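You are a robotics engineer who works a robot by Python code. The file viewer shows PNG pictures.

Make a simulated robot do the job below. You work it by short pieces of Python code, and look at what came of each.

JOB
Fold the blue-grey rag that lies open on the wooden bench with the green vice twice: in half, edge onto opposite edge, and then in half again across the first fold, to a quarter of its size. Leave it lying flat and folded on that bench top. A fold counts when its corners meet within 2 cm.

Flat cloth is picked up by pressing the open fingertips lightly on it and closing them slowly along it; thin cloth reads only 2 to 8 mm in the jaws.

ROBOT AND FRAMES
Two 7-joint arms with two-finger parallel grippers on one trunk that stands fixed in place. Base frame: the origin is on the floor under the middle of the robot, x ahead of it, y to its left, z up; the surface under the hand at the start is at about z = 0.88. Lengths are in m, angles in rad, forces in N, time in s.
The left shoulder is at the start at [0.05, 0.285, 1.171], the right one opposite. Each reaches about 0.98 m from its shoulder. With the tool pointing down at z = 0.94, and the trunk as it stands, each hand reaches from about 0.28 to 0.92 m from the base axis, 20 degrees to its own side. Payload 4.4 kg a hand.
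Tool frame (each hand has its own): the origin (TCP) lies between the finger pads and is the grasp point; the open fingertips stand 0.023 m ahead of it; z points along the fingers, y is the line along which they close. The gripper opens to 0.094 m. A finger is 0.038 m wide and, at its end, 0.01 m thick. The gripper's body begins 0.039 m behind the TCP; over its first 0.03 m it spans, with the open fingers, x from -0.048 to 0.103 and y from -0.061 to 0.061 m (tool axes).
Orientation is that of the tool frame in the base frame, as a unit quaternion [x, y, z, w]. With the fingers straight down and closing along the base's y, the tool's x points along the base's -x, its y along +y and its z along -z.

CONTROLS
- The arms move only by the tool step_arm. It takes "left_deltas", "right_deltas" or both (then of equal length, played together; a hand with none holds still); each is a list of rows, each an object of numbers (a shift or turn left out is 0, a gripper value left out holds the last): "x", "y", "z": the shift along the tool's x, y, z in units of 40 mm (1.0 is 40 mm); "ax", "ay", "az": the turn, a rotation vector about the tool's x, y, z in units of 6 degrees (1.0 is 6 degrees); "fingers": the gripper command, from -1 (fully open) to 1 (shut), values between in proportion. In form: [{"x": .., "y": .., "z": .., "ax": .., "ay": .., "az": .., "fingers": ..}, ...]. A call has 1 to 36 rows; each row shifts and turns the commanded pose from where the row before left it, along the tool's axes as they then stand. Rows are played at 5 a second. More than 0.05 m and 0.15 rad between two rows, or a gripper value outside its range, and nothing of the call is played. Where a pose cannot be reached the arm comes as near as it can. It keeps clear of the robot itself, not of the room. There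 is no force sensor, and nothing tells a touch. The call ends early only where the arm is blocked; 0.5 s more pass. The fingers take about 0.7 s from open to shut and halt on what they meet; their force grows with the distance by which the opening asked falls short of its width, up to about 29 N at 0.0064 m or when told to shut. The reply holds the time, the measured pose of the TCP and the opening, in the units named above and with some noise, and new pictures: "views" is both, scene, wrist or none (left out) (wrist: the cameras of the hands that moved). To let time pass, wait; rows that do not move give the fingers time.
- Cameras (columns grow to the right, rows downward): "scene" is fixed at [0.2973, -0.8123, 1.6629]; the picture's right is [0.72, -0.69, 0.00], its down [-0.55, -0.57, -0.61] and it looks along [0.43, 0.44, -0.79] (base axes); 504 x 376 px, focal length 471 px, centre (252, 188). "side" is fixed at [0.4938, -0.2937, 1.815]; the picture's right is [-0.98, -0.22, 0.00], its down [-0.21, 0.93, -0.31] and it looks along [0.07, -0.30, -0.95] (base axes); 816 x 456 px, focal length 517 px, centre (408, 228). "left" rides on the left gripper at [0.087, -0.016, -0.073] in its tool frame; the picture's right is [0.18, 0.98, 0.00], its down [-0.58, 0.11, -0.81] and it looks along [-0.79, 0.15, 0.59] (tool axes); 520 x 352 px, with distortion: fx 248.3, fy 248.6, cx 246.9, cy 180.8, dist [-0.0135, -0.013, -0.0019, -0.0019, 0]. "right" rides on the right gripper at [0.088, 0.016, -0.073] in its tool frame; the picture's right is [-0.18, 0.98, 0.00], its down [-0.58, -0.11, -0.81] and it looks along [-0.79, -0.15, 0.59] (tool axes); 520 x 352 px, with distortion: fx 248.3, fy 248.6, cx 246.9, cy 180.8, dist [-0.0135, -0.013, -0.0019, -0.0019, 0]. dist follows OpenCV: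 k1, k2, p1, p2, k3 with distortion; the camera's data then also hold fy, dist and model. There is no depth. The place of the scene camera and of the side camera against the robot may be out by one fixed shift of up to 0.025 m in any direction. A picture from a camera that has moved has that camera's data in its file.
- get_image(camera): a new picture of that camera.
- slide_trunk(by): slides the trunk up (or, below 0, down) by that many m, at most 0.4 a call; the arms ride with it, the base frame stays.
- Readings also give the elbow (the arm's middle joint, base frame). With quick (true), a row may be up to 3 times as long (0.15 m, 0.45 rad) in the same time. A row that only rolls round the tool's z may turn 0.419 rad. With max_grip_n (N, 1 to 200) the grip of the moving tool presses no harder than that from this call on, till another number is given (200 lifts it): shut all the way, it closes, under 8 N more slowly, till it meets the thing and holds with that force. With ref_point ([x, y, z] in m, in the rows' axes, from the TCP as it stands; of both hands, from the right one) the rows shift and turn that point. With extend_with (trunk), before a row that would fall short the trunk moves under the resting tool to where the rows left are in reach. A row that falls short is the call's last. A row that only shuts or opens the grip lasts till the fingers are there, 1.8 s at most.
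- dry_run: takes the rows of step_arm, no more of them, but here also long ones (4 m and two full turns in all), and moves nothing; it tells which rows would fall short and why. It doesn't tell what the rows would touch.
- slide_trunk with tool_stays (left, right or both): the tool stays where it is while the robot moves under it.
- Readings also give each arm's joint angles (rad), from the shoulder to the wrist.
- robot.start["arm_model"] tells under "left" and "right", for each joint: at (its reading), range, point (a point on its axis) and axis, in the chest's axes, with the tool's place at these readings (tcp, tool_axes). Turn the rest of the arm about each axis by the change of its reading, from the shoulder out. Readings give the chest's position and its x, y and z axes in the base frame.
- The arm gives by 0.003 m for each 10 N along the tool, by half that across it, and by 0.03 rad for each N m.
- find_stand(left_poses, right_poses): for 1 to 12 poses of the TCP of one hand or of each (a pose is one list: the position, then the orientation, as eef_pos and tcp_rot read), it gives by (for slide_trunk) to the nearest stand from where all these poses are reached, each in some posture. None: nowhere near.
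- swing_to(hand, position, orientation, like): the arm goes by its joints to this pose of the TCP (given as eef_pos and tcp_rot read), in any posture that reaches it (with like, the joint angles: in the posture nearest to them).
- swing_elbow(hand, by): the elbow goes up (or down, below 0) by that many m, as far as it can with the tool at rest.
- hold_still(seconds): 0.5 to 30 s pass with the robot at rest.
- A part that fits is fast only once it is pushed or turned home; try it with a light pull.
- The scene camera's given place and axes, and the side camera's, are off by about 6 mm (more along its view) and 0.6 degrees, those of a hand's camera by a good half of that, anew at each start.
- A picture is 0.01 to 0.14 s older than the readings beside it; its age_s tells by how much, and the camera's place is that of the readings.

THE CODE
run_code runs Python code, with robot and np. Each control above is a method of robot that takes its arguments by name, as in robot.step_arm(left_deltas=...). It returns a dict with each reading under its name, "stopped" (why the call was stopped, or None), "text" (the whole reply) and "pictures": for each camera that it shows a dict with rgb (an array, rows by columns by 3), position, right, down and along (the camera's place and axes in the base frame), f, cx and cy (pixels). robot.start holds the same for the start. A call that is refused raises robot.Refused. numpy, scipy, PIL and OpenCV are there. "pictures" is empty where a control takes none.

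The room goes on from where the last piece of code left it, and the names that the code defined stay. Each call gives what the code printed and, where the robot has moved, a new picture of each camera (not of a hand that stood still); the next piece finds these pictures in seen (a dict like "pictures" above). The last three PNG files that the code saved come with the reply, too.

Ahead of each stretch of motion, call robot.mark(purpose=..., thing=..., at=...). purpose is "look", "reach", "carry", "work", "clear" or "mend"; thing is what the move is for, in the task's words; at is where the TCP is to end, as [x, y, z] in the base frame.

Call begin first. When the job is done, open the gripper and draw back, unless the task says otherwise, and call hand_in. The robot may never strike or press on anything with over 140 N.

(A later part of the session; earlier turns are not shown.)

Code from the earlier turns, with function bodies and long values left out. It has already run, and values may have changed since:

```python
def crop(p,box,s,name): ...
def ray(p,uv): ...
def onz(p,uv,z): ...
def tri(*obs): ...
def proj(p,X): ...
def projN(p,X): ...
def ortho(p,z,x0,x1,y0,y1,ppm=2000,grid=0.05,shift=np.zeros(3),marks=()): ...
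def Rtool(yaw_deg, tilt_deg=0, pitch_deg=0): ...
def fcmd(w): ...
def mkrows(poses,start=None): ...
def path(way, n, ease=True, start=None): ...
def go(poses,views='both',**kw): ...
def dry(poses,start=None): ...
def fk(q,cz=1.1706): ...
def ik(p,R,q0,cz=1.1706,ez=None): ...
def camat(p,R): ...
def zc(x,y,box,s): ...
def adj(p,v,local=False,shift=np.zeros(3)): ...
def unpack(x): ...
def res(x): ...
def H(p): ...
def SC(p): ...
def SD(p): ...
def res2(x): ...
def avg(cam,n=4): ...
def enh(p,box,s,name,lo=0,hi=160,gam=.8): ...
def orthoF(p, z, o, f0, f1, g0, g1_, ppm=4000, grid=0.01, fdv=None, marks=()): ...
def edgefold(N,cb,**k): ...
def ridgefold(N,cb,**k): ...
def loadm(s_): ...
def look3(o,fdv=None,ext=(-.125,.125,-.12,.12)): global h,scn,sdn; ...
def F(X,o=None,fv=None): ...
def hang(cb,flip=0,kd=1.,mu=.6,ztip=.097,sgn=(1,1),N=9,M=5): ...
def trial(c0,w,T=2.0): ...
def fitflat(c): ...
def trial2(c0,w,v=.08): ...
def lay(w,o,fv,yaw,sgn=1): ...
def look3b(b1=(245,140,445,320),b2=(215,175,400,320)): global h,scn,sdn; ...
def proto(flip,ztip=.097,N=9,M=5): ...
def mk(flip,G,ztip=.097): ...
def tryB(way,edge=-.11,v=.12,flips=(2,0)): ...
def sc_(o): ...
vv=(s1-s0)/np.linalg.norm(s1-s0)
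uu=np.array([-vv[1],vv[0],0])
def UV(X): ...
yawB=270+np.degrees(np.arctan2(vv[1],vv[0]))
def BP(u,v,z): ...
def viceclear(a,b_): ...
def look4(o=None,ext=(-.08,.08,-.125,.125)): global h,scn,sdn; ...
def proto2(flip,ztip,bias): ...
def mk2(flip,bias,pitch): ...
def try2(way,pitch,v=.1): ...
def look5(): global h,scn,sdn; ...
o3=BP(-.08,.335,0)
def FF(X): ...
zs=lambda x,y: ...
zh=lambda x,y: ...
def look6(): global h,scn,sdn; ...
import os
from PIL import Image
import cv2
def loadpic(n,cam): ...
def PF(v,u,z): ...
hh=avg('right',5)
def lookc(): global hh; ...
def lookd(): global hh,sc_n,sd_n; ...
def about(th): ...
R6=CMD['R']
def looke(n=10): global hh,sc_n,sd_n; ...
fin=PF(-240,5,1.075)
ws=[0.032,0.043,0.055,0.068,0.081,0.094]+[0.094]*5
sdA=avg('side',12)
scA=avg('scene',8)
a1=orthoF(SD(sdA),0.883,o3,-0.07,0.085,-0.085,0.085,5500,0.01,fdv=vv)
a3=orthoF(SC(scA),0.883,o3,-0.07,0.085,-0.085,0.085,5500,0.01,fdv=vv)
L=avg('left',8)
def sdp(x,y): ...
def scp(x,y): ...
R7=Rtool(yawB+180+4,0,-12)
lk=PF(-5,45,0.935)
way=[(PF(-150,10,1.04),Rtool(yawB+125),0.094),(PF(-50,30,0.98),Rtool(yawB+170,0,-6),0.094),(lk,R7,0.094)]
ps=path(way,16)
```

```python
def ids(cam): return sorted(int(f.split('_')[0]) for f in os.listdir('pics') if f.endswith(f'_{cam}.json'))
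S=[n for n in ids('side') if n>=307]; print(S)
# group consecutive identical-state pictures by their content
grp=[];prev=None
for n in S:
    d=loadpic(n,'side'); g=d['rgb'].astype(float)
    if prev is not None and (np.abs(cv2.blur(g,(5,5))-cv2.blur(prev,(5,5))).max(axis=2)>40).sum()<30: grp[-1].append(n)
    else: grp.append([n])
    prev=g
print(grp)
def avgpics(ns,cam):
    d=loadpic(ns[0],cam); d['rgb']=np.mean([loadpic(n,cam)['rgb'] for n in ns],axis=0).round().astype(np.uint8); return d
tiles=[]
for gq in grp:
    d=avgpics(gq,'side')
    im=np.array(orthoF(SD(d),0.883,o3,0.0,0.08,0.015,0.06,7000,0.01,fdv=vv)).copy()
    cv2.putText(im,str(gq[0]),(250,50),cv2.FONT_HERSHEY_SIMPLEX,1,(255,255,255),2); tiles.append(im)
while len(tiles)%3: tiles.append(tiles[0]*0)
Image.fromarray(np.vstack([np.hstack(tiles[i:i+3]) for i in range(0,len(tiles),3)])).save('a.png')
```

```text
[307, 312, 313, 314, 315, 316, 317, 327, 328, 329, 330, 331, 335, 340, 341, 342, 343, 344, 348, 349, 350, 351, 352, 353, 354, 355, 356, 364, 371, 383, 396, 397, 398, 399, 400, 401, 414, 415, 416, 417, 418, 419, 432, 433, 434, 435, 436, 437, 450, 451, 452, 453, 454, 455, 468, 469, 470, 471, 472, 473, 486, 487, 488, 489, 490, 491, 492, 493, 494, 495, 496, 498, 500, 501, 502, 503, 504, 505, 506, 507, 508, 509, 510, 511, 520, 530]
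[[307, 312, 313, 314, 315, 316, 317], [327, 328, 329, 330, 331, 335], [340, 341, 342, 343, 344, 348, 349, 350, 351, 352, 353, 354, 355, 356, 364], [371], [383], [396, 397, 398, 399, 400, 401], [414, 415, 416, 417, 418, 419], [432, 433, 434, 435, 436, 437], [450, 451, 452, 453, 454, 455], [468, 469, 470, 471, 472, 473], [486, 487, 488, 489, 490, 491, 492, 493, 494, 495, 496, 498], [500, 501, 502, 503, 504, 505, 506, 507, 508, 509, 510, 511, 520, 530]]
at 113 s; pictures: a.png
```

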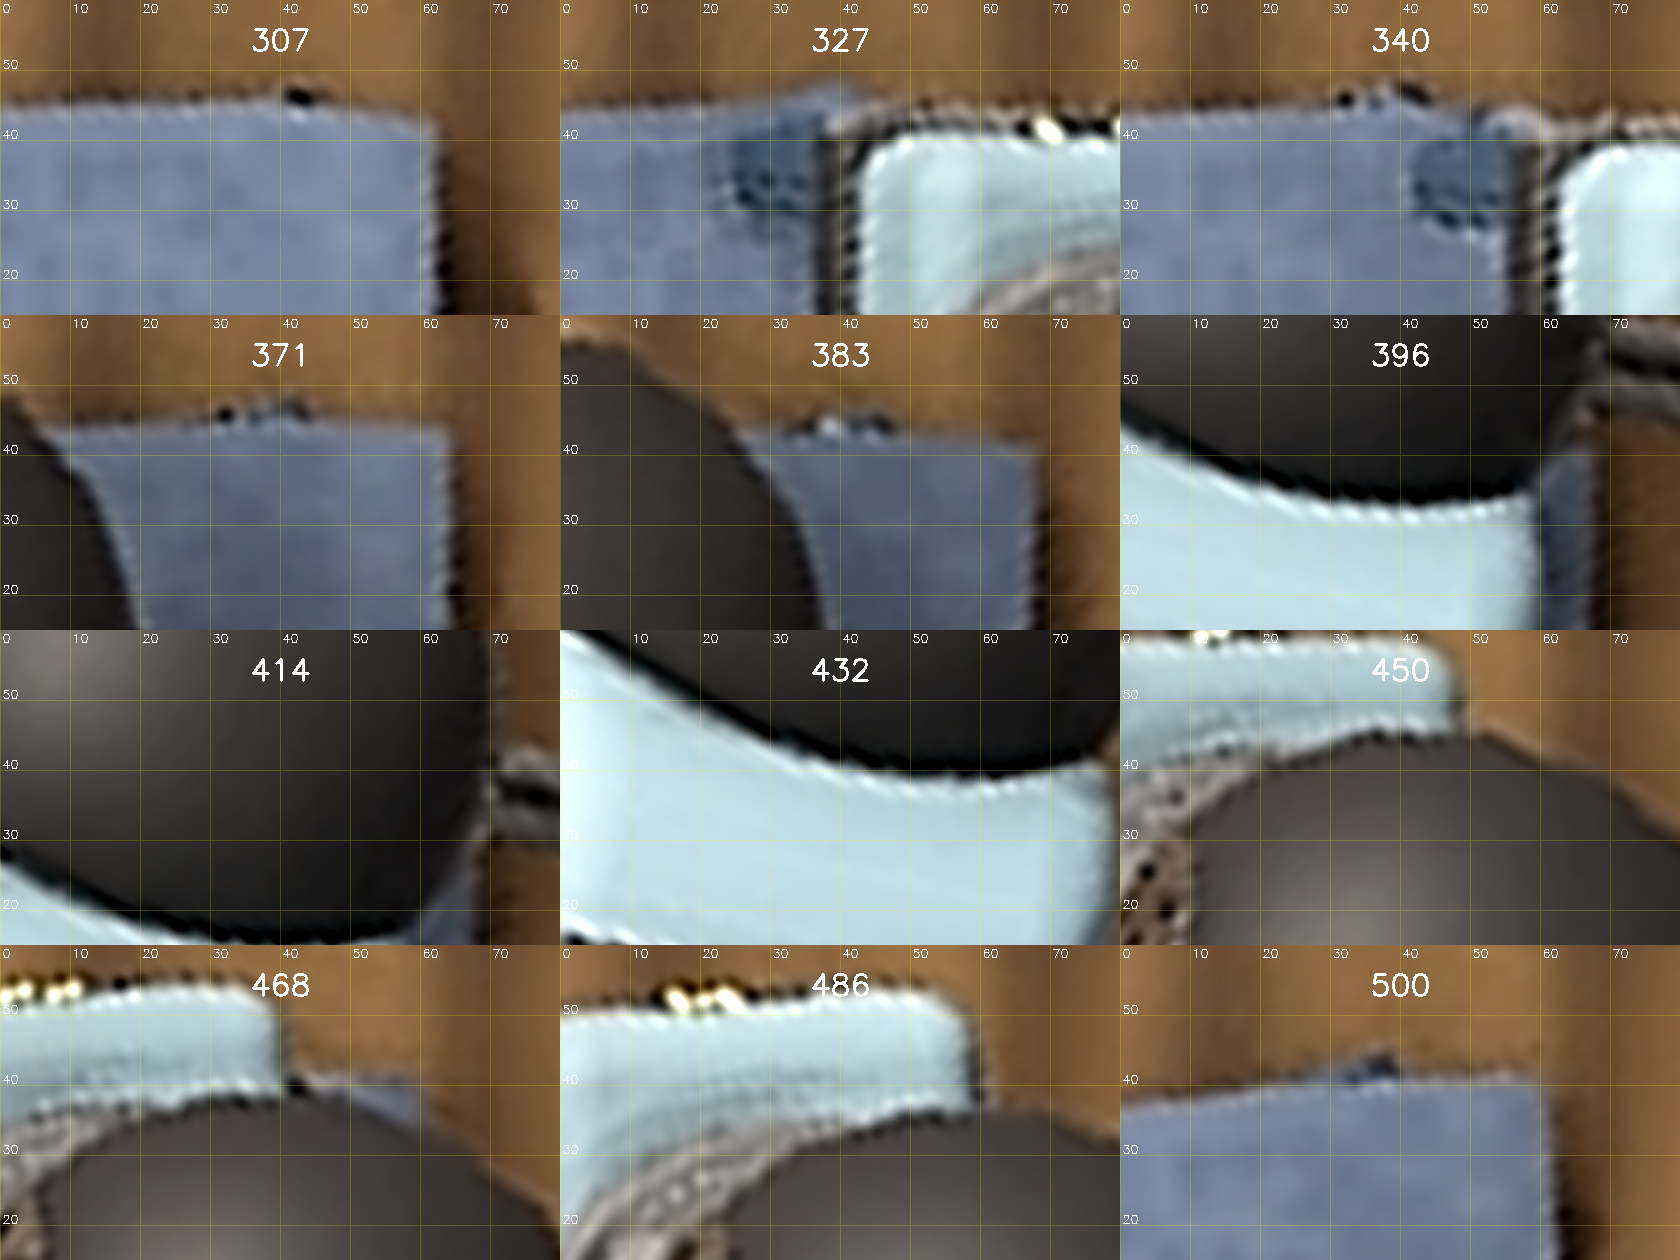

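```python
R8=Rtool(yawB+93,0,-3)
a=PF(-77.5,14.5,0.9043)
way=[(PF(-160,9,1.02),R8,0.055),(PF(-95,13.5,0.955),R8,0.016),(PF(-78.5,14.5,0.920),R8,0.008),(PF(-77.5,14.5,0.9075),R8,0.008)]
ps=path(way,12)+[(a,R8,0.008)]
ws=[0.088,0.079,0.068,0.056,0.044,0.032,0.022,0.014,0.008,0.008,0.008,0.008,0.008]
ps=[(q[0],q[1],w) for q,w in zip(ps,ws)]
for q in ps: print(np.round(FF(q[0]),1),round(q[2],4))
robot.mark(purpose="reach",thing="the rag's protruding inner corners",at=[float(x) for x in a])
go(ps)
def lookf():
    global hh,sc_n,sd_n
    hh=avg('right',5); sc_n=avg('scene',6); sd_n=avg('side',6)
    a1=orthoF(H(hh),0.882,o3,-0.075,0.0,-0.085,0.055,7000,0.005,fdv=vv)
    a2=orthoF(SD(sd_n),0.883,o3,0.015,0.085,-0.085,0.055,7000,0.01,fdv=vv)
    Image.fromarray(np.hstack([np.array(a1),np.array(a2)])).save('a.png')
    a3=orthoF(SC(sc_n),0.883,o3,-0.07,0.085,-0.085,0.06,6000,0.01,fdv=vv)
    Image.fromarray(np.array(a3)).save('b.png')
lookf()
```

```text
[-231.     5.4  190. ] 0.088
[-218.     6.   182.1] 0.079
[-202.     6.7  171.7] 0.068
[-184.     7.6  158.8] 0.056
[-164.8    8.7  143.9] 0.044
[-144.8   10.   127.3] 0.032
[-124.5   11.4  109.3] 0.022
[-106.6   12.7   90.6] 0.014
[-93.2  13.6  72.1] 0.008
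[-82.8  14.3  54. ] 0.008
[-78.3  14.5  38.6] 0.008
[-77.5  14.5  27.5] 0.008
[-77.5  14.5  24.3] 0.008
stopped None t 115.4 pos [0.5694, -0.4516, 0.9042] err mm [-0.6715  0.2493 -0.1   ] rot err [ 0.1795 -0.021  -0.2352] w 0.0083 elbow [0.2383, -0.6592, 1.1379] chest [0.0006, -0.0003, 1.1682]
at 115 s; pictures: scene, right, side, a.png, b.png
```

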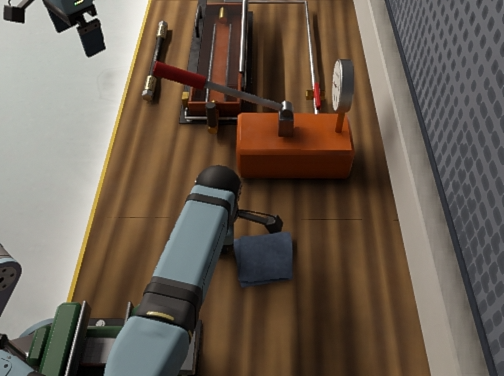

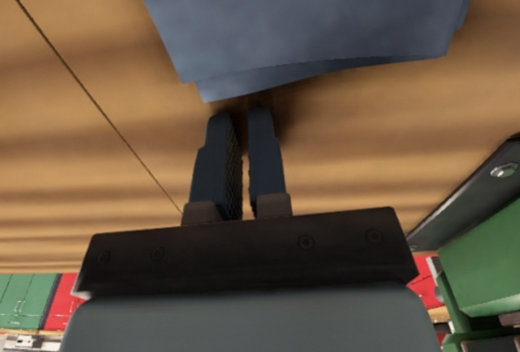

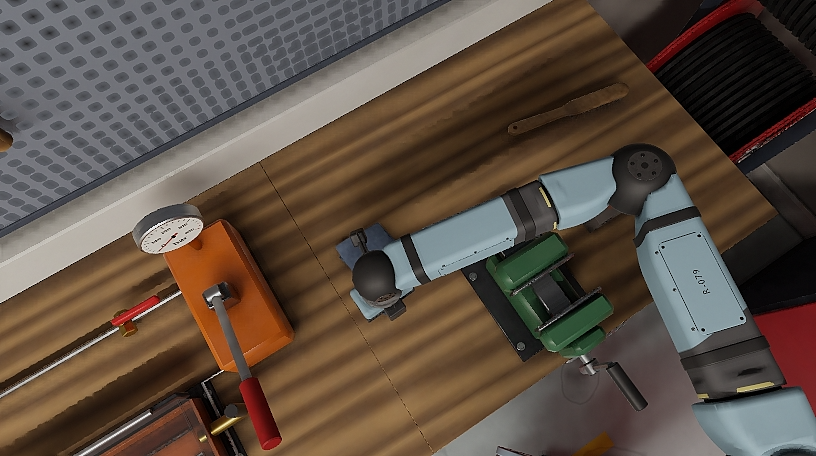

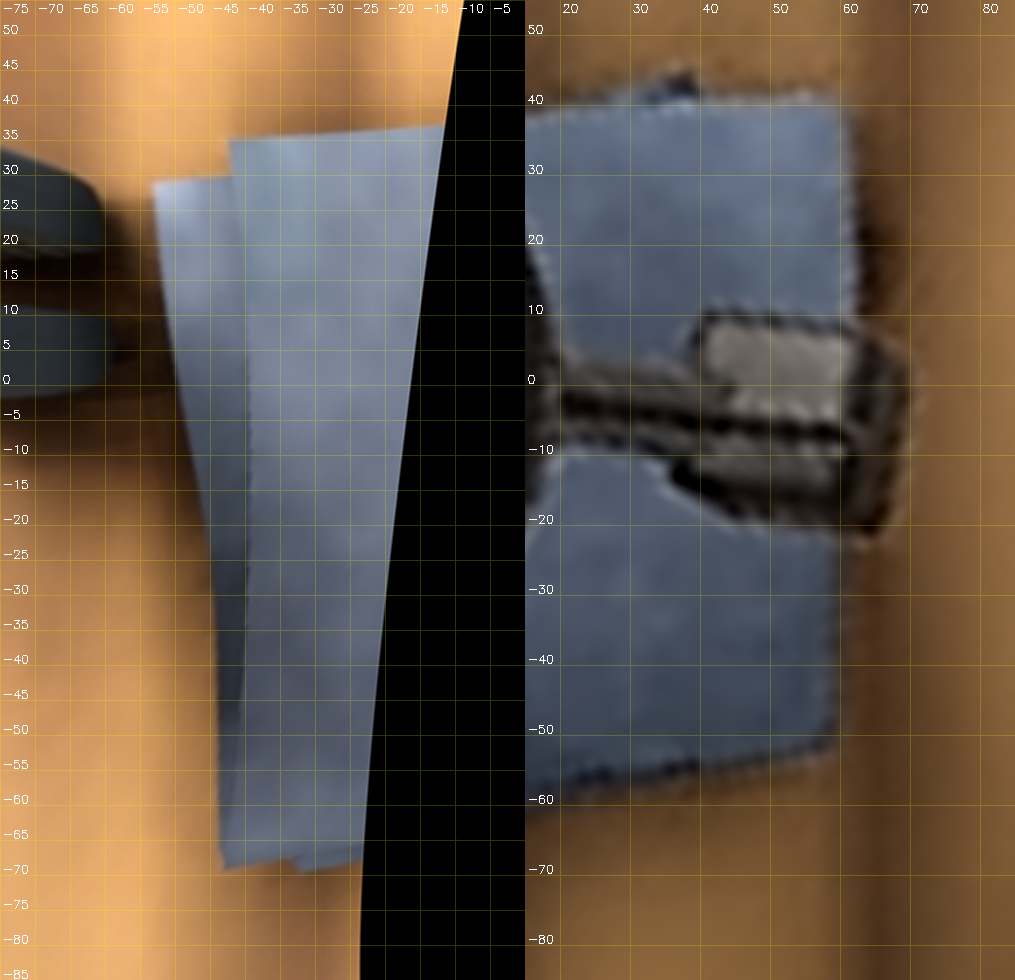

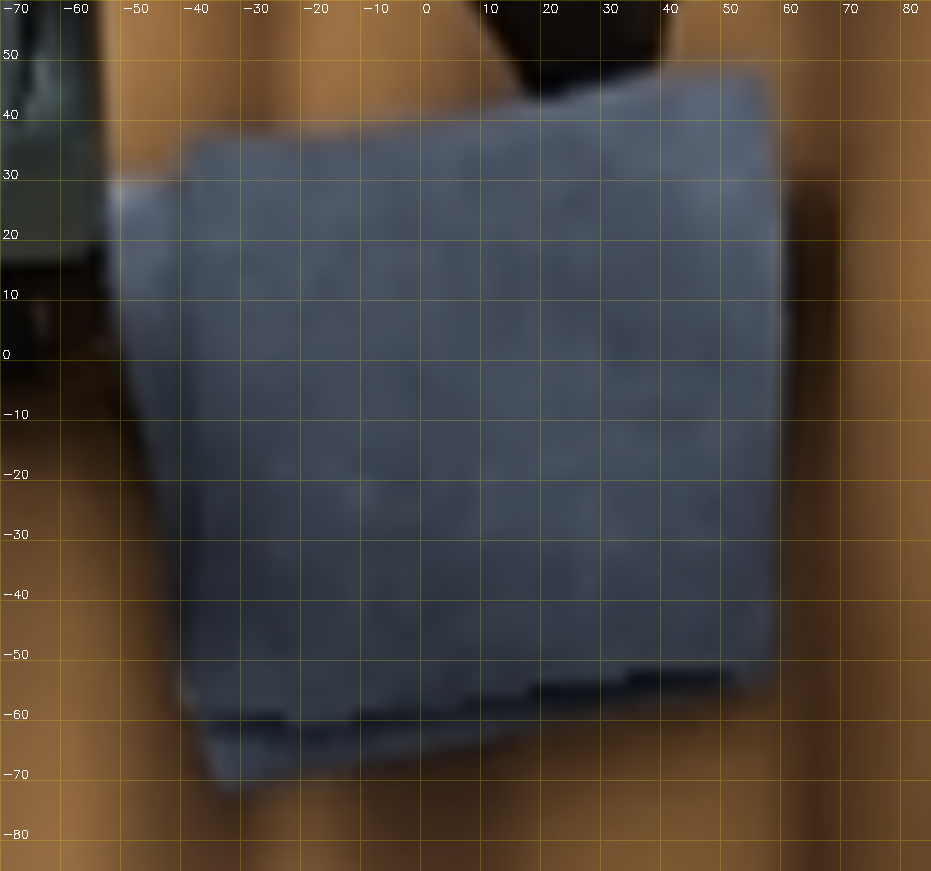

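```python
b=PF(-60.5,16,0.9040)
robot.mark(purpose="work",thing="square up the rag's corners",at=[float(x) for x in b])
ps=[(PF(v,14.5+1.5*(v+77.5)/17,0.9040),R8,0.008) for v in (-75,-71.5,-68.5,-66,-64,-62,-60.5)]
go(ps)
lookf()
```

```text
stopped None t 117.1 pos [0.5835, -0.4623, 0.9055] err mm [0.3882 0.5585 1.5   ] rot err [ 0.1822 -0.0199 -0.1283] w 0.0083 elbow [0.2442, -0.6548, 1.1371] chest [0.0008, -0.0003, 1.1682]
at 117 s; pictures: scene, right, side, a.png, b.png
```

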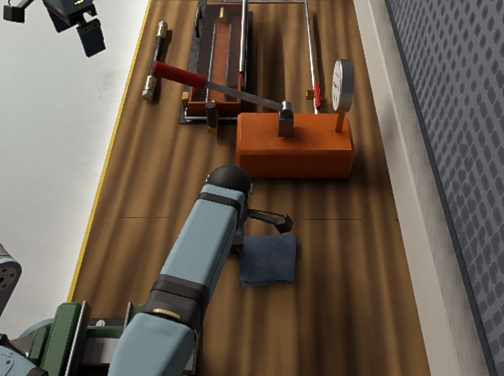

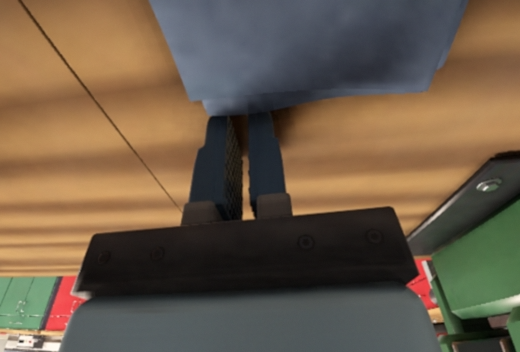

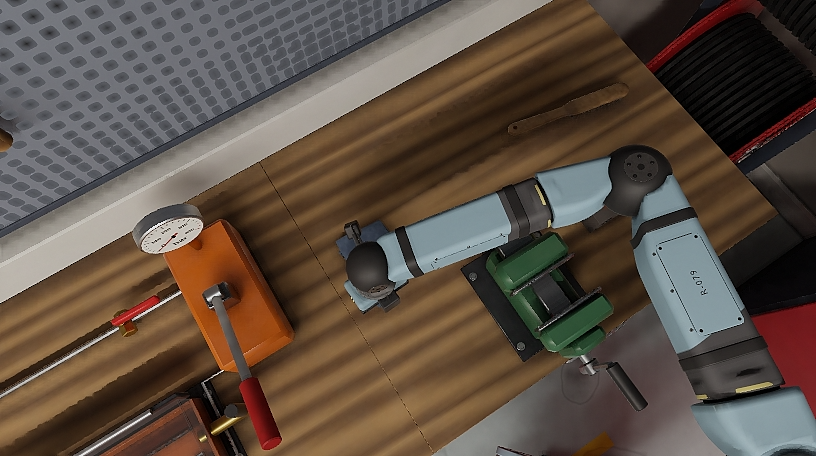

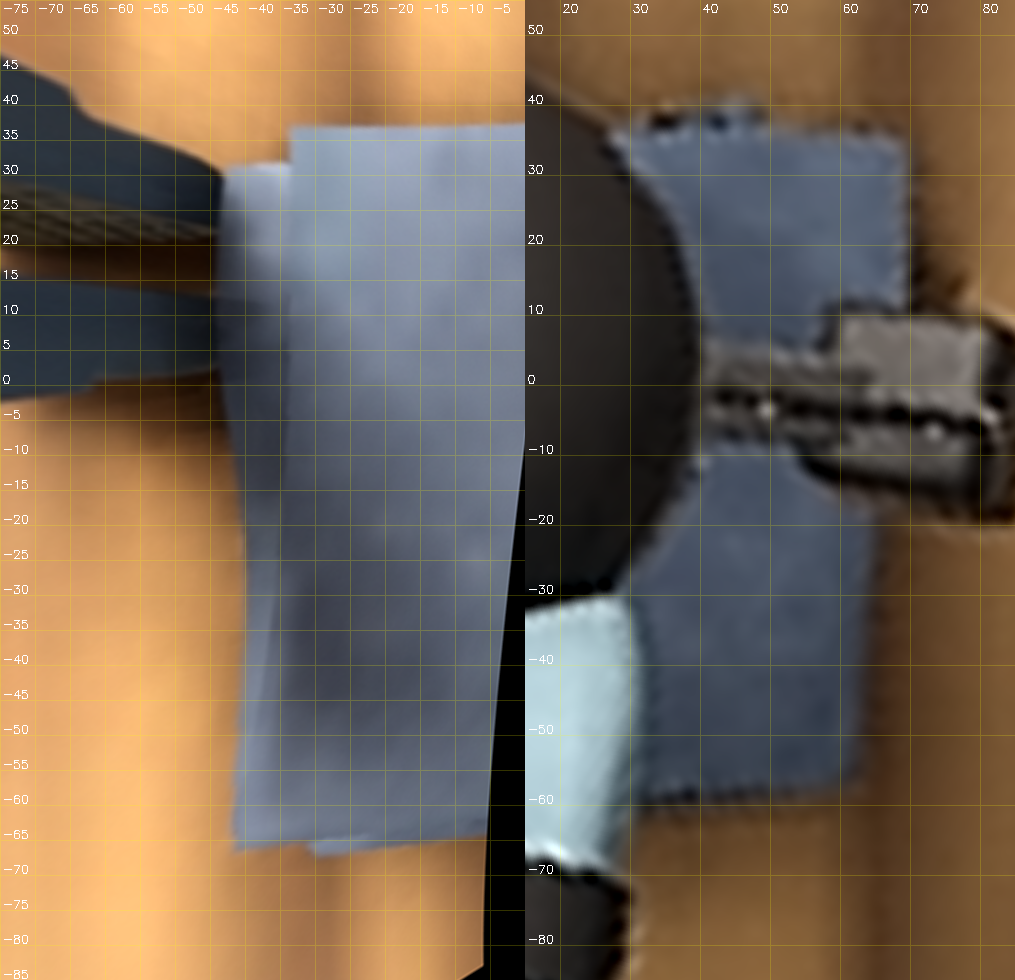

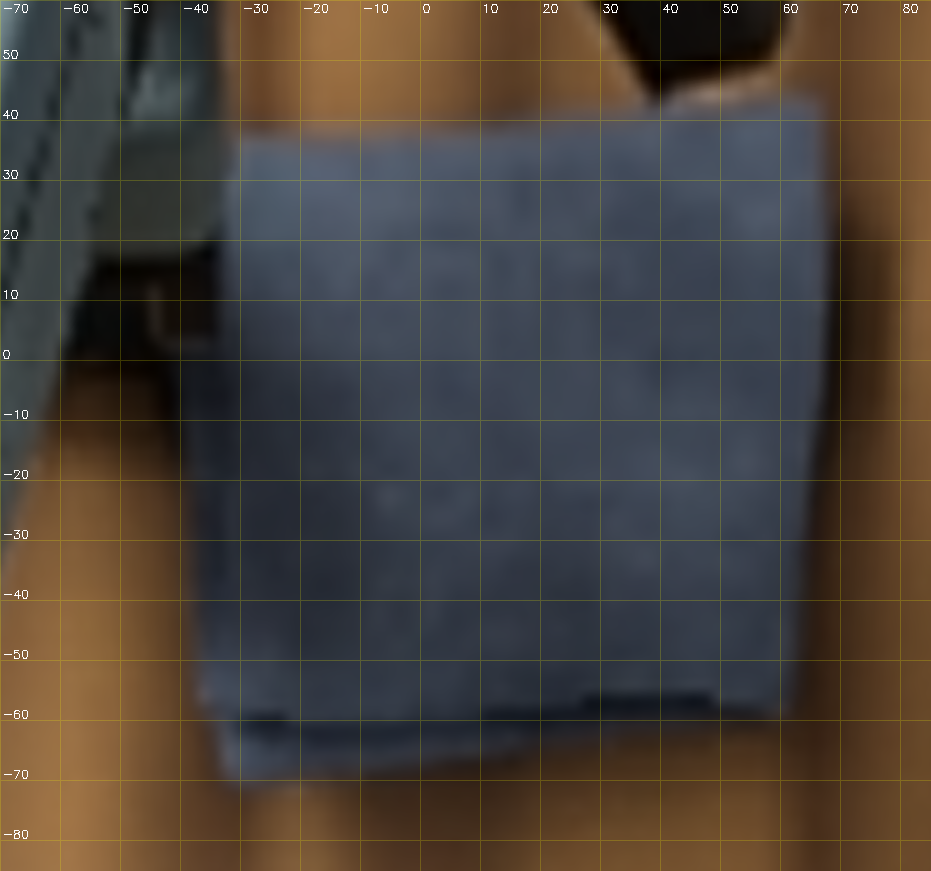

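```python
Rr=[n for n in ids('right') if 364<=n<=372]; print(Rr,[np.round(FF(loadpic(n,'right')['position'])).tolist() for n in Rr])
old=avgpics([n for n in Rr if 365<=n<=370],'right')
hh=avg('right',10)
print(np.round(FF(H(old)['position']),1),np.round(FF(H(hh)['position']),1))
def two(p):
    a1=orthoF(H(p),0.882,o3,-0.06,-0.015,0.018,0.052,14000,0.005,fdv=vv)
    a2=orthoF(H(p),0.882,o3,-0.06,-0.015,-0.078,-0.044,14000,0.005,fdv=vv)
    return np.vstack([np.array(a1),np.array(a2)])
Image.fromarray(np.hstack([two(old),two(hh)])).save('a.png')
```

```text
[364, 365, 366, 367, 368, 369, 370, 371, 372] [[131.0, -21.0, 158.0], [13.0, 6.0, 93.0], [13.0, 6.0, 93.0], [13.0, 6.0, 93.0], [13.0, 6.0, 93.0], [13.0, 6.0, 93.0], [13.0, 6.0, 93.0], [13.0, 6.0, 93.0], [28.0, 6.0, 92.0]]
[16.5  5.2 92.5] [35.2  4.6 91.6]
at 117 s; pictures: a.png
```

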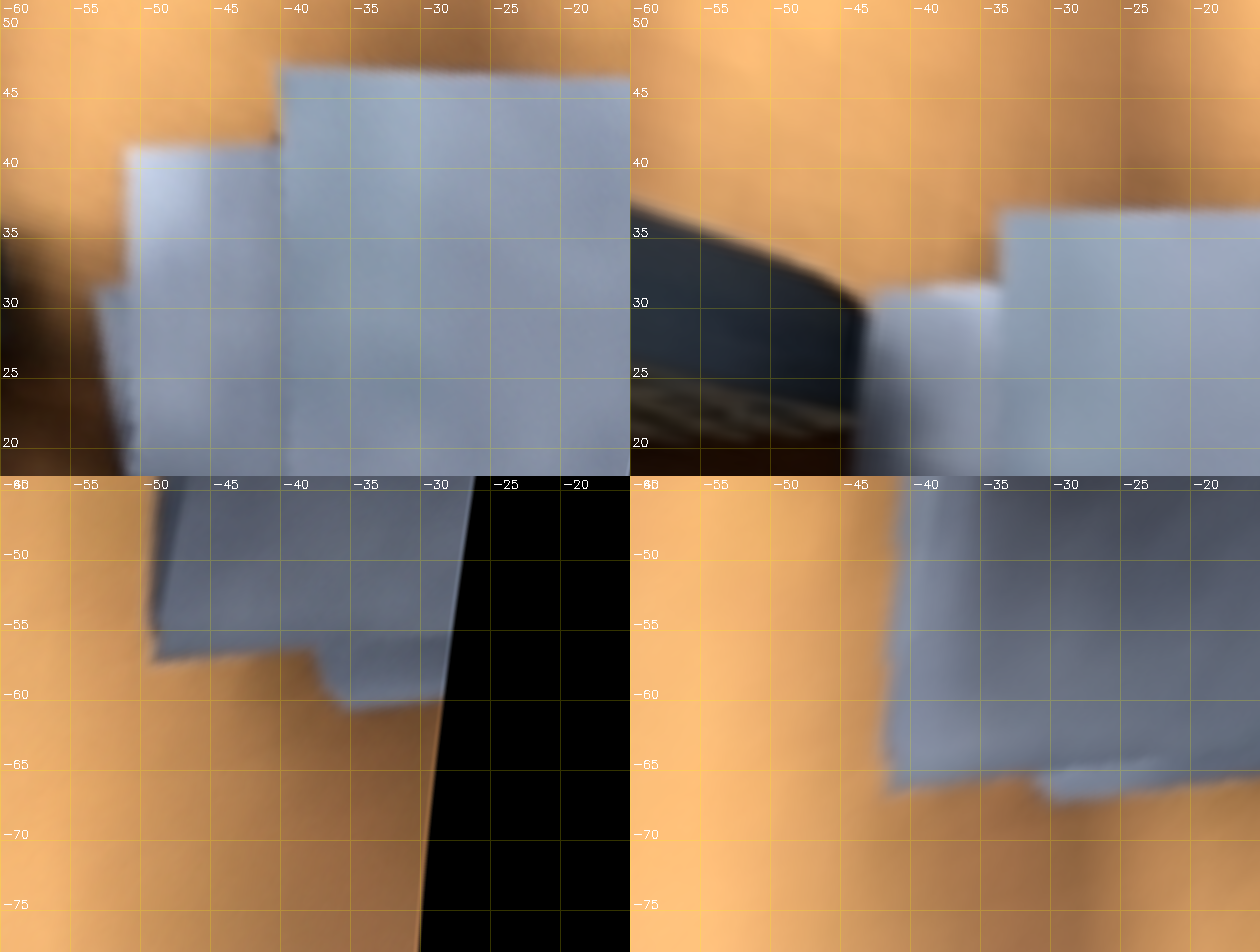

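```python
fin=PF(-240,5,1.075)
st=dict(p=PF(-64,16,0.9055),R=R8,w=0.008)
way=[(PF(-75,15.5,0.925),R8,0.008),(PF(-105,13,0.985),R6,0.05),(PF(-175,8,1.05),R6,0.094),(fin,R6,0.094)]
ps=[(st['p'],R8,0.008)]+path(way,11,start=st)
ws=[0.008,0.008,0.008,0.018,0.032,0.048,0.064,0.080,0.094,0.094,0.094,0.094]
ps=[(q[0],q[1],w) for q,w in zip(ps,ws)]
for q in ps: print(np.round(FF(q[0]),1),round(q[2],4))
robot.mark(purpose="clear",thing="the folded rag",at=[float(x) for x in fin])
go(ps)
sdB=avg('side',12); scB=avg('scene',8)
a1=orthoF(SD(sdB),0.883,o3,-0.06,0.085,-0.085,0.085,5500,0.01,fdv=vv)
a3=orthoF(SC(scB),0.883,o3,-0.06,0.085,-0.085,0.085,5500,0.01,fdv=vv)
Image.fromarray(np.hstack([np.array(x) for x in (a1,a3)])).save('b.png')
enh(sdB,(325,210,420,300),11,'a.png')
```

```text
[-64.   16.   25.5] 0.008
[-70.6  15.7  37. ] 0.008
[-79.4  15.2  53.7] 0.008
[-88.7  14.4  74.4] 0.018
[-99.9  13.4  97. ] 0.032
[-116.4   12.1  119.8] 0.048
[-138.3   10.5  142.7] 0.064
[-162.4    8.8  162.1] 0.08
[-185.8    7.4  175.7] 0.094
[-207.9    6.3  185.4] 0.094
[-226.8    5.5  191.7] 0.094
[-240.    5.  195.] 0.094
stopped None t 120.0 pos [0.4473, -0.3448, 1.0751] err mm [-1.5559 -1.5936  0.1   ] rot err [-0.0279  0.2546  0.095 ] w 0.094 elbow [0.2177, -0.664, 1.1892] chest [0.0004, -0.0001, 1.1724]
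at 120 s; pictures: scene, right, side, b.png, a.png
```

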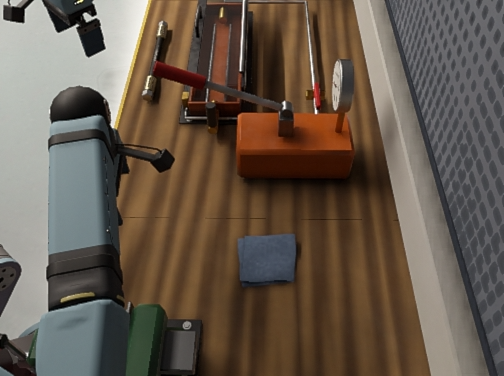

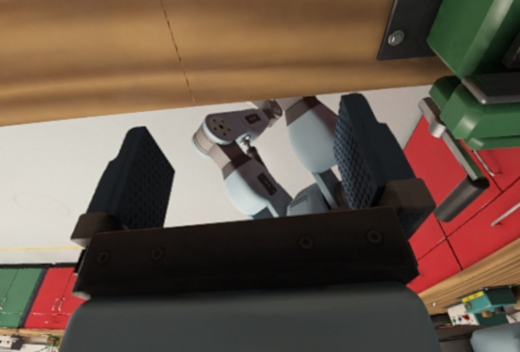

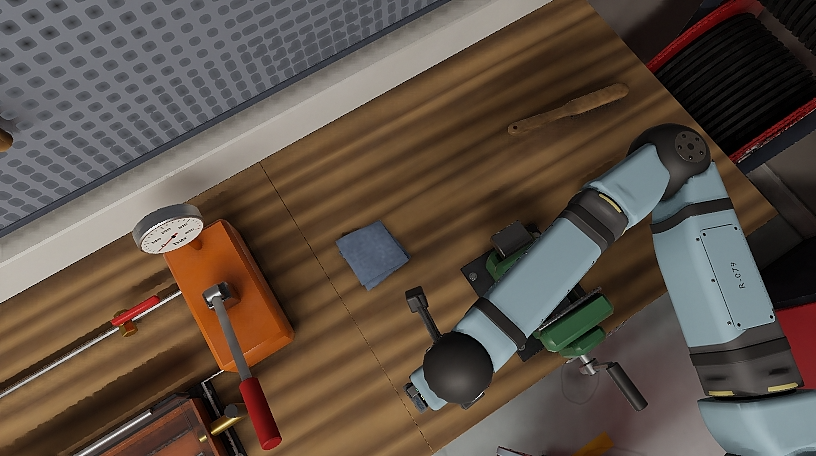

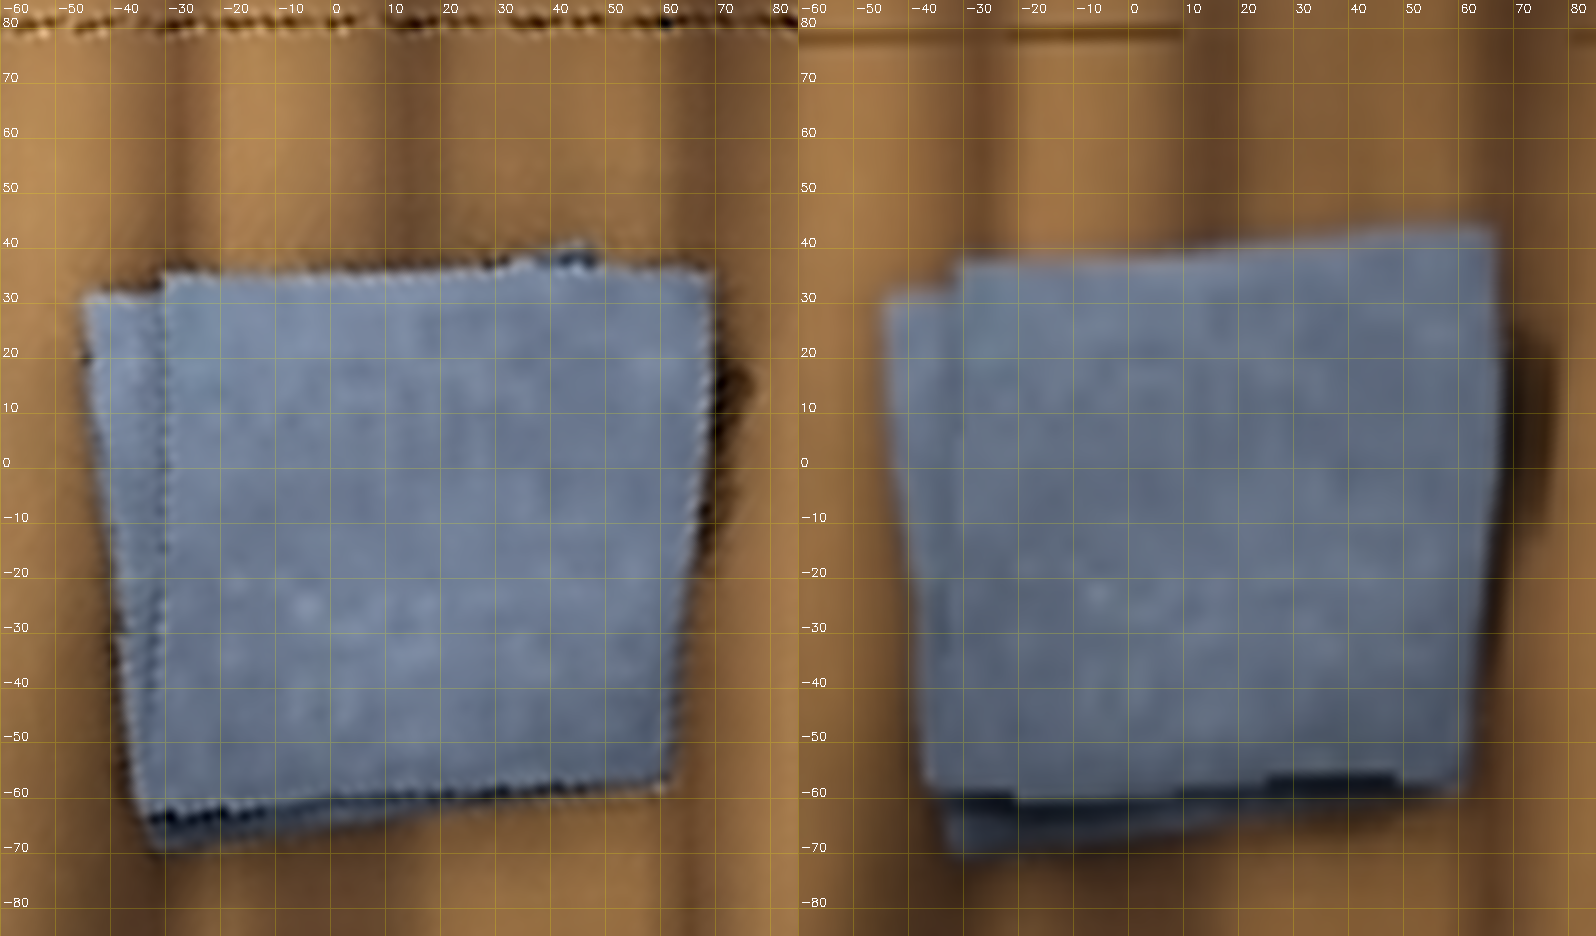

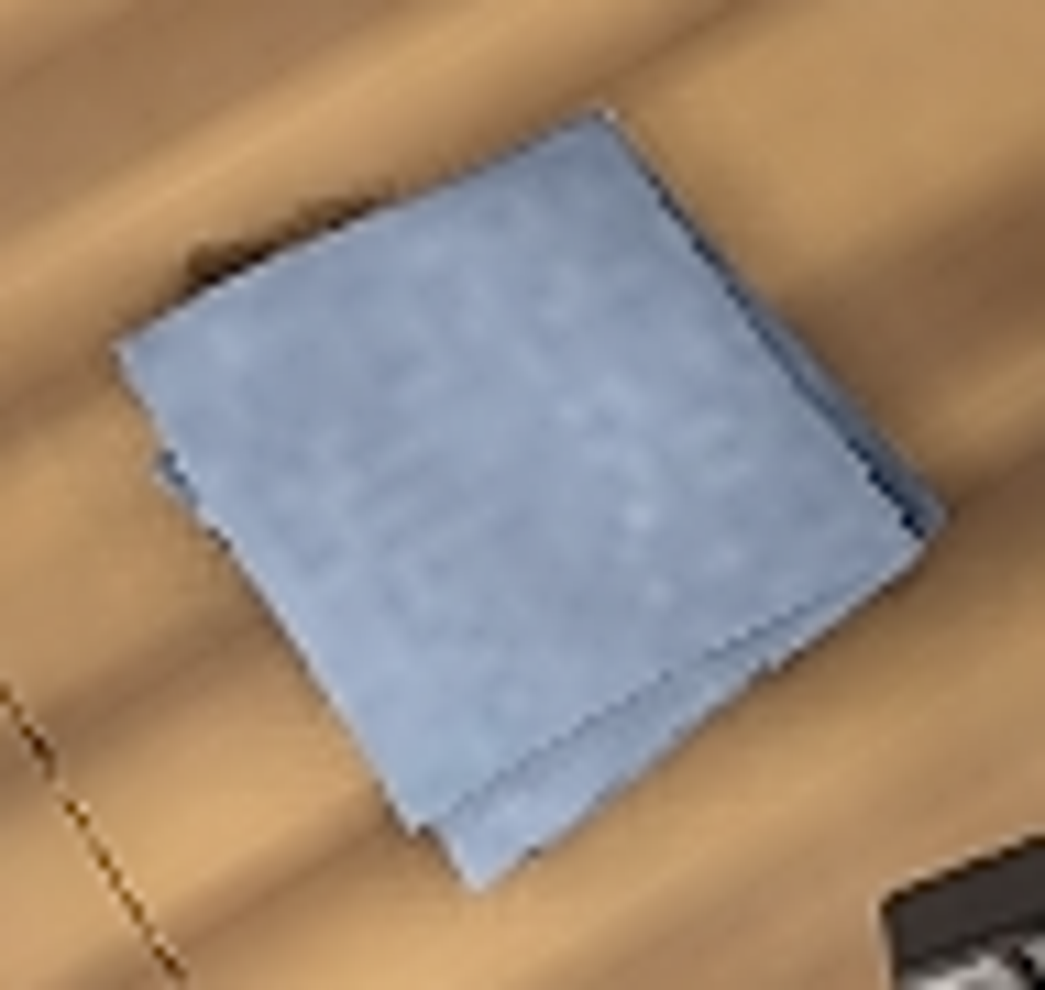

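```python
sdB=avg('side',24); scB=avg('scene',16)
old_sd=avgpics([340,341,342,343,344,348,349,350,351,352,353,354,355,356],'side')
def zoom(p,box,s,interp=Image.NEAREST):
    im=Image.fromarray(p['rgb'].astype(np.uint8)).crop(box).resize(((box[2]-box[0])*s,(box[3]-box[1])*s),interp)
    return np.clip((np.array(im)/160.)**0.8*255,0,255).astype(np.uint8)
Image.fromarray(np.hstack([zoom(old_sd,(356,274,386,300),22),zoom(sdB,(358,270,388,296),22)])).save('a.png')
# blueness map: cloth against wood, gives the outline to a part of a pixel
def blue(p):
    r=p['rgb'].astype(float); b=(r[...,2]-r[...,0])/(r[...,2]+r[...,0]+1)
    q=dict(p); q['rgb']=np.repeat(np.clip((b+0.5)/0.75*255,0,255)[...,None],3,2).astype(np.uint8); return q
t=[]
for p in (SD(blue(old_sd)),SD(blue(sdA)),SD(blue(sdB)),SC(blue(scB))):
    t.append(np.array(orthoF(p,0.882,o3,-0.062,-0.02,-0.08,0.052,8000,0.005,fdv=vv)))
Image.fromarray(np.hstack(t)).save('b.png')
```

```text
at 120 s; pictures: a.png, b.png
```

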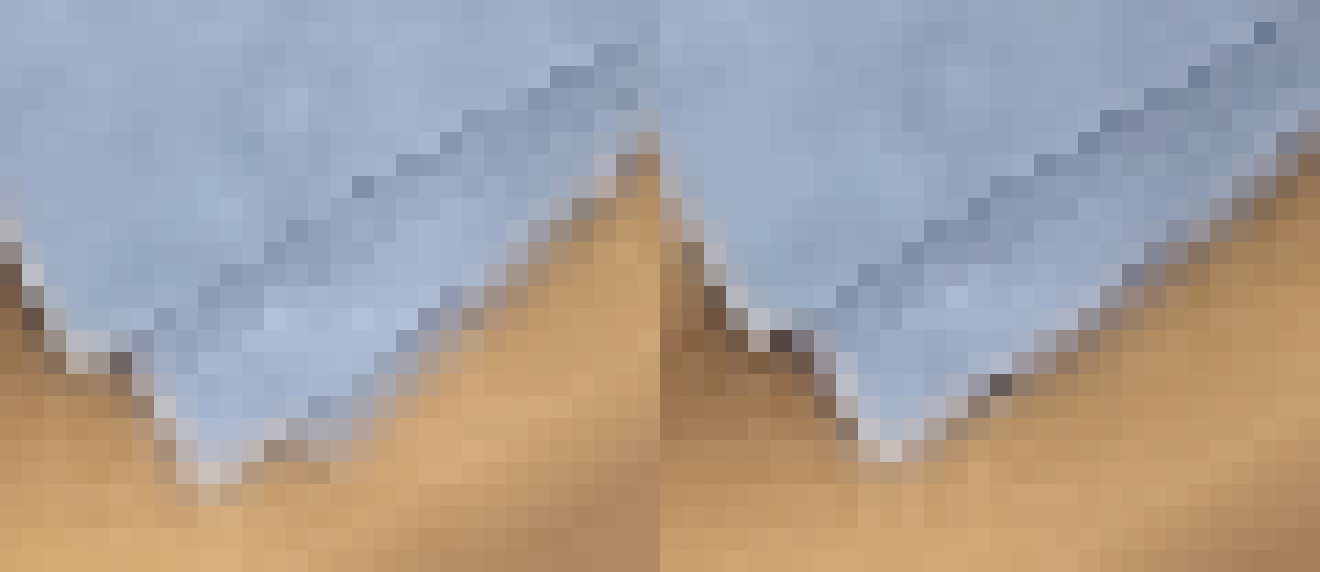

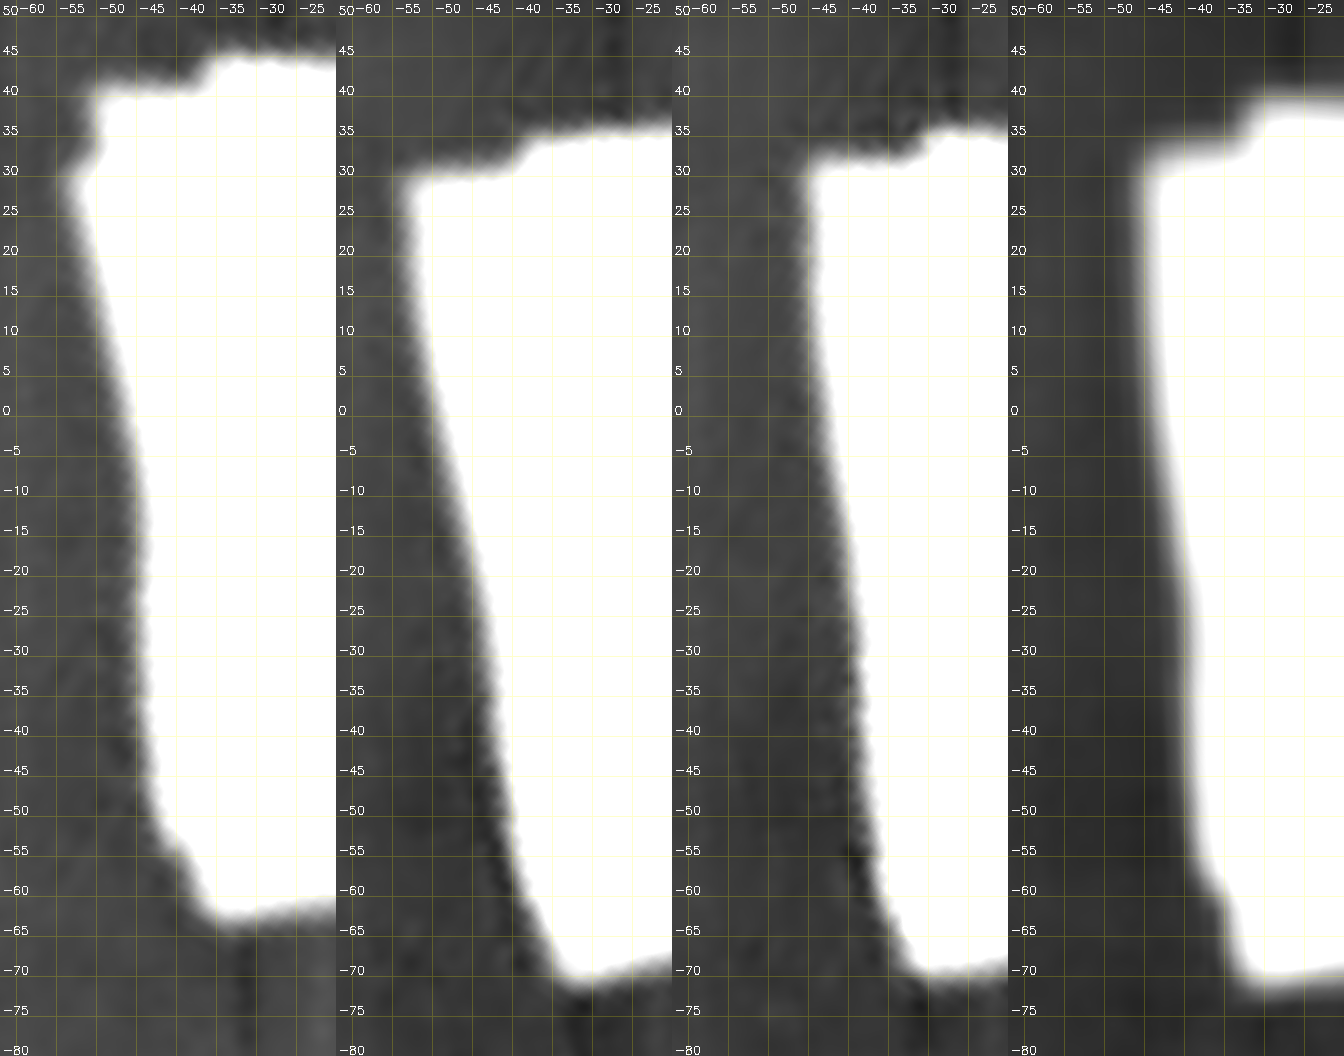

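```python
for tl in (7,-7):
    M=Rtool(yawB,tl,0).as_matrix(); print(tl,np.round(M.T@np.array([vv,uu,[0,0,1]]).T,3).tolist())
TL=7 if Rtool(yawB,7,0).as_matrix()[2,1]<0 else -7
R9=Rtool(yawB,TL,0); M9=R9.as_matrix()
def sq(v1,w,lift=0.0,u=13):
    # finger 1's inner tip edge at v1; its lowest point 'lift' above the bench
    e=M9@np.array([0,w/2,0.0234]); low=M9@np.array([0,w/2+0.006,0.0234])
    p=PF(v1,u,0.88)-np.array([e[0],e[1],0]); p[2]=0.88+lift-low[2]
    return (p,R9,w)
def tips(q):
    M=q[1].as_matrix(); return [np.round(FF(q[0]+M@np.array([0,s*q[2]/2,0.0234])),1).tolist() for s in (1,-1)]
hv=sq(-47.5,0.094,0.010); print(np.round(FF(hv[0]),1),tips(hv),tips(sq(-47.5,0.094)))
way=[(PF(-150,8,1.045),Rtool(yawB+62,TL*0.3),0.094),(PF(-45,12,0.985),Rtool(yawB+15,TL*0.8),0.094),(hv[0]+np.array([0,0,0.022]),R9,0.094),hv]
ps=path(way,17)
for q in ps: print(np.round(FF(q[0]),1),tips(q))
dry(ps+[sq(-47.5,0.094),sq(-37,0.0835)])
```

```text
7 [[0.0, -1.0, 0.0], [-0.993, -0.0, -0.122], [0.122, 0.0, -0.993]]
-7 [[0.0, -1.0, 0.0], [-0.993, -0.0, 0.122], [-0.122, -0.0, -0.993]]
[-3.7 13.  39.7] [[-47.5, 13.0, 10.7], [45.8, 13.0, 22.2]] [[-47.5, 13.0, 0.7], [45.8, 13.0, 12.2]]
[-231.5    5.3  192.8] [[-230.1, -41.6, 169.3], [-232.8, 52.3, 169.6]]
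[-219.9    5.6  189.6] [[-221.8, -41.1, 165.9], [-217.9, 52.8, 166.6]]
[-205.8    6.1  185.4] [[-211.7, -40.2, 161.4], [-199.7, 53.0, 162.7]]
[-189.8    6.6  180.2] [[-200.2, -38.7, 155.8], [-178.9, 52.8, 157.7]]
[-172.3    7.2  173.9] [[-187.7, -36.5, 149.2], [-156.3, 52.1, 151.8]]
[-153.9    7.9  166.6] [[-174.5, -33.5, 141.6], [-132.6, 50.6, 144.9]]
[-135.2    8.5  158.6] [[-161.0, -29.5, 133.1], [-108.2, 48.2, 137.3]]
[-116.6    9.3  149.7] [[-147.2, -24.5, 123.7], [-84.0, 44.9, 128.9]]
[-98.2  10.  140. ] [[-133.1, -18.9, 113.6], [-60.7, 40.7, 119.8]]
[-80.3  10.8 129.6] [[-118.7, -12.8, 102.6], [-38.7, 36.0, 109.8]]
[-63.2  11.4 118.4] [[-104.3, -6.5, 91.0], [-18.4, 30.8, 99.2]]
[-47.2  11.9 106.7] [[-90.0, -0.4, 78.8], [-0.0, 25.4, 87.9]]
[-30.   12.4  94.7] [[-73.5, 4.3, 66.5], [18.4, 21.4, 76.4]]
[-13.7  12.8  82.2] [[-57.5, 8.3, 53.7], [35.4, 17.8, 64.2]]
[-4.8 13.  68.8] [[-48.7, 11.6, 40.0], [44.6, 14.5, 51.1]]
[-3.7 13.  54.5] [[-47.5, 13.0, 25.5], [45.8, 13.0, 37.0]]
[-3.7 13.  39.7] [[-47.5, 13.0, 10.7], [45.8, 13.0, 22.2]]
every row is in reach
at 120 s; pictures: scene, side
```

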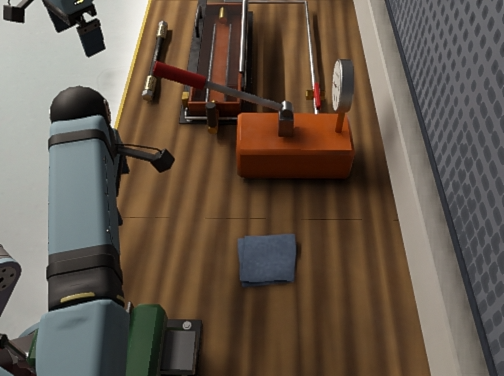

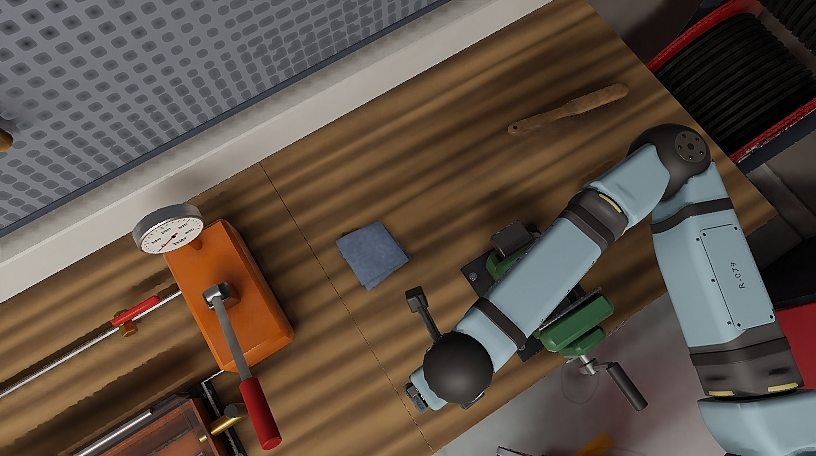

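```python
robot.mark(purpose="reach",thing="the rag's inner edges and its fold",at=[float(x) for x in sq(-47.5,0.094)[0]])
go(ps)
def lookg():
    global hh,sc_n,sd_n
    hh=avg('right',6); sc_n=avg('scene',4); sd_n=avg('side',6)
    a1=orthoF(H(hh),0.882,o3,-0.065,0.085,-0.05,0.065,8000,0.005,fdv=vv)
    Image.fromarray(np.array(a1)).save('b.png')
    enh(hh,(100,0,420,200),4,'a.png')
    print('cam',np.round(FF(H(hh)['position']),1))
lookg()
```

```text
stopped None t 123.9 pos [0.6212, -0.5048, 0.92] err mm [0.2063 0.4844 0.3153] rot err [0.0037 0.1589 0.0213] w 0.094 elbow [0.2514, -0.6527, 1.1454] chest [0.0023, -0.0014, 1.1671]
cam [-30.  -78.  110.7]
at 124 s; pictures: scene, right, side, b.png, a.png
```

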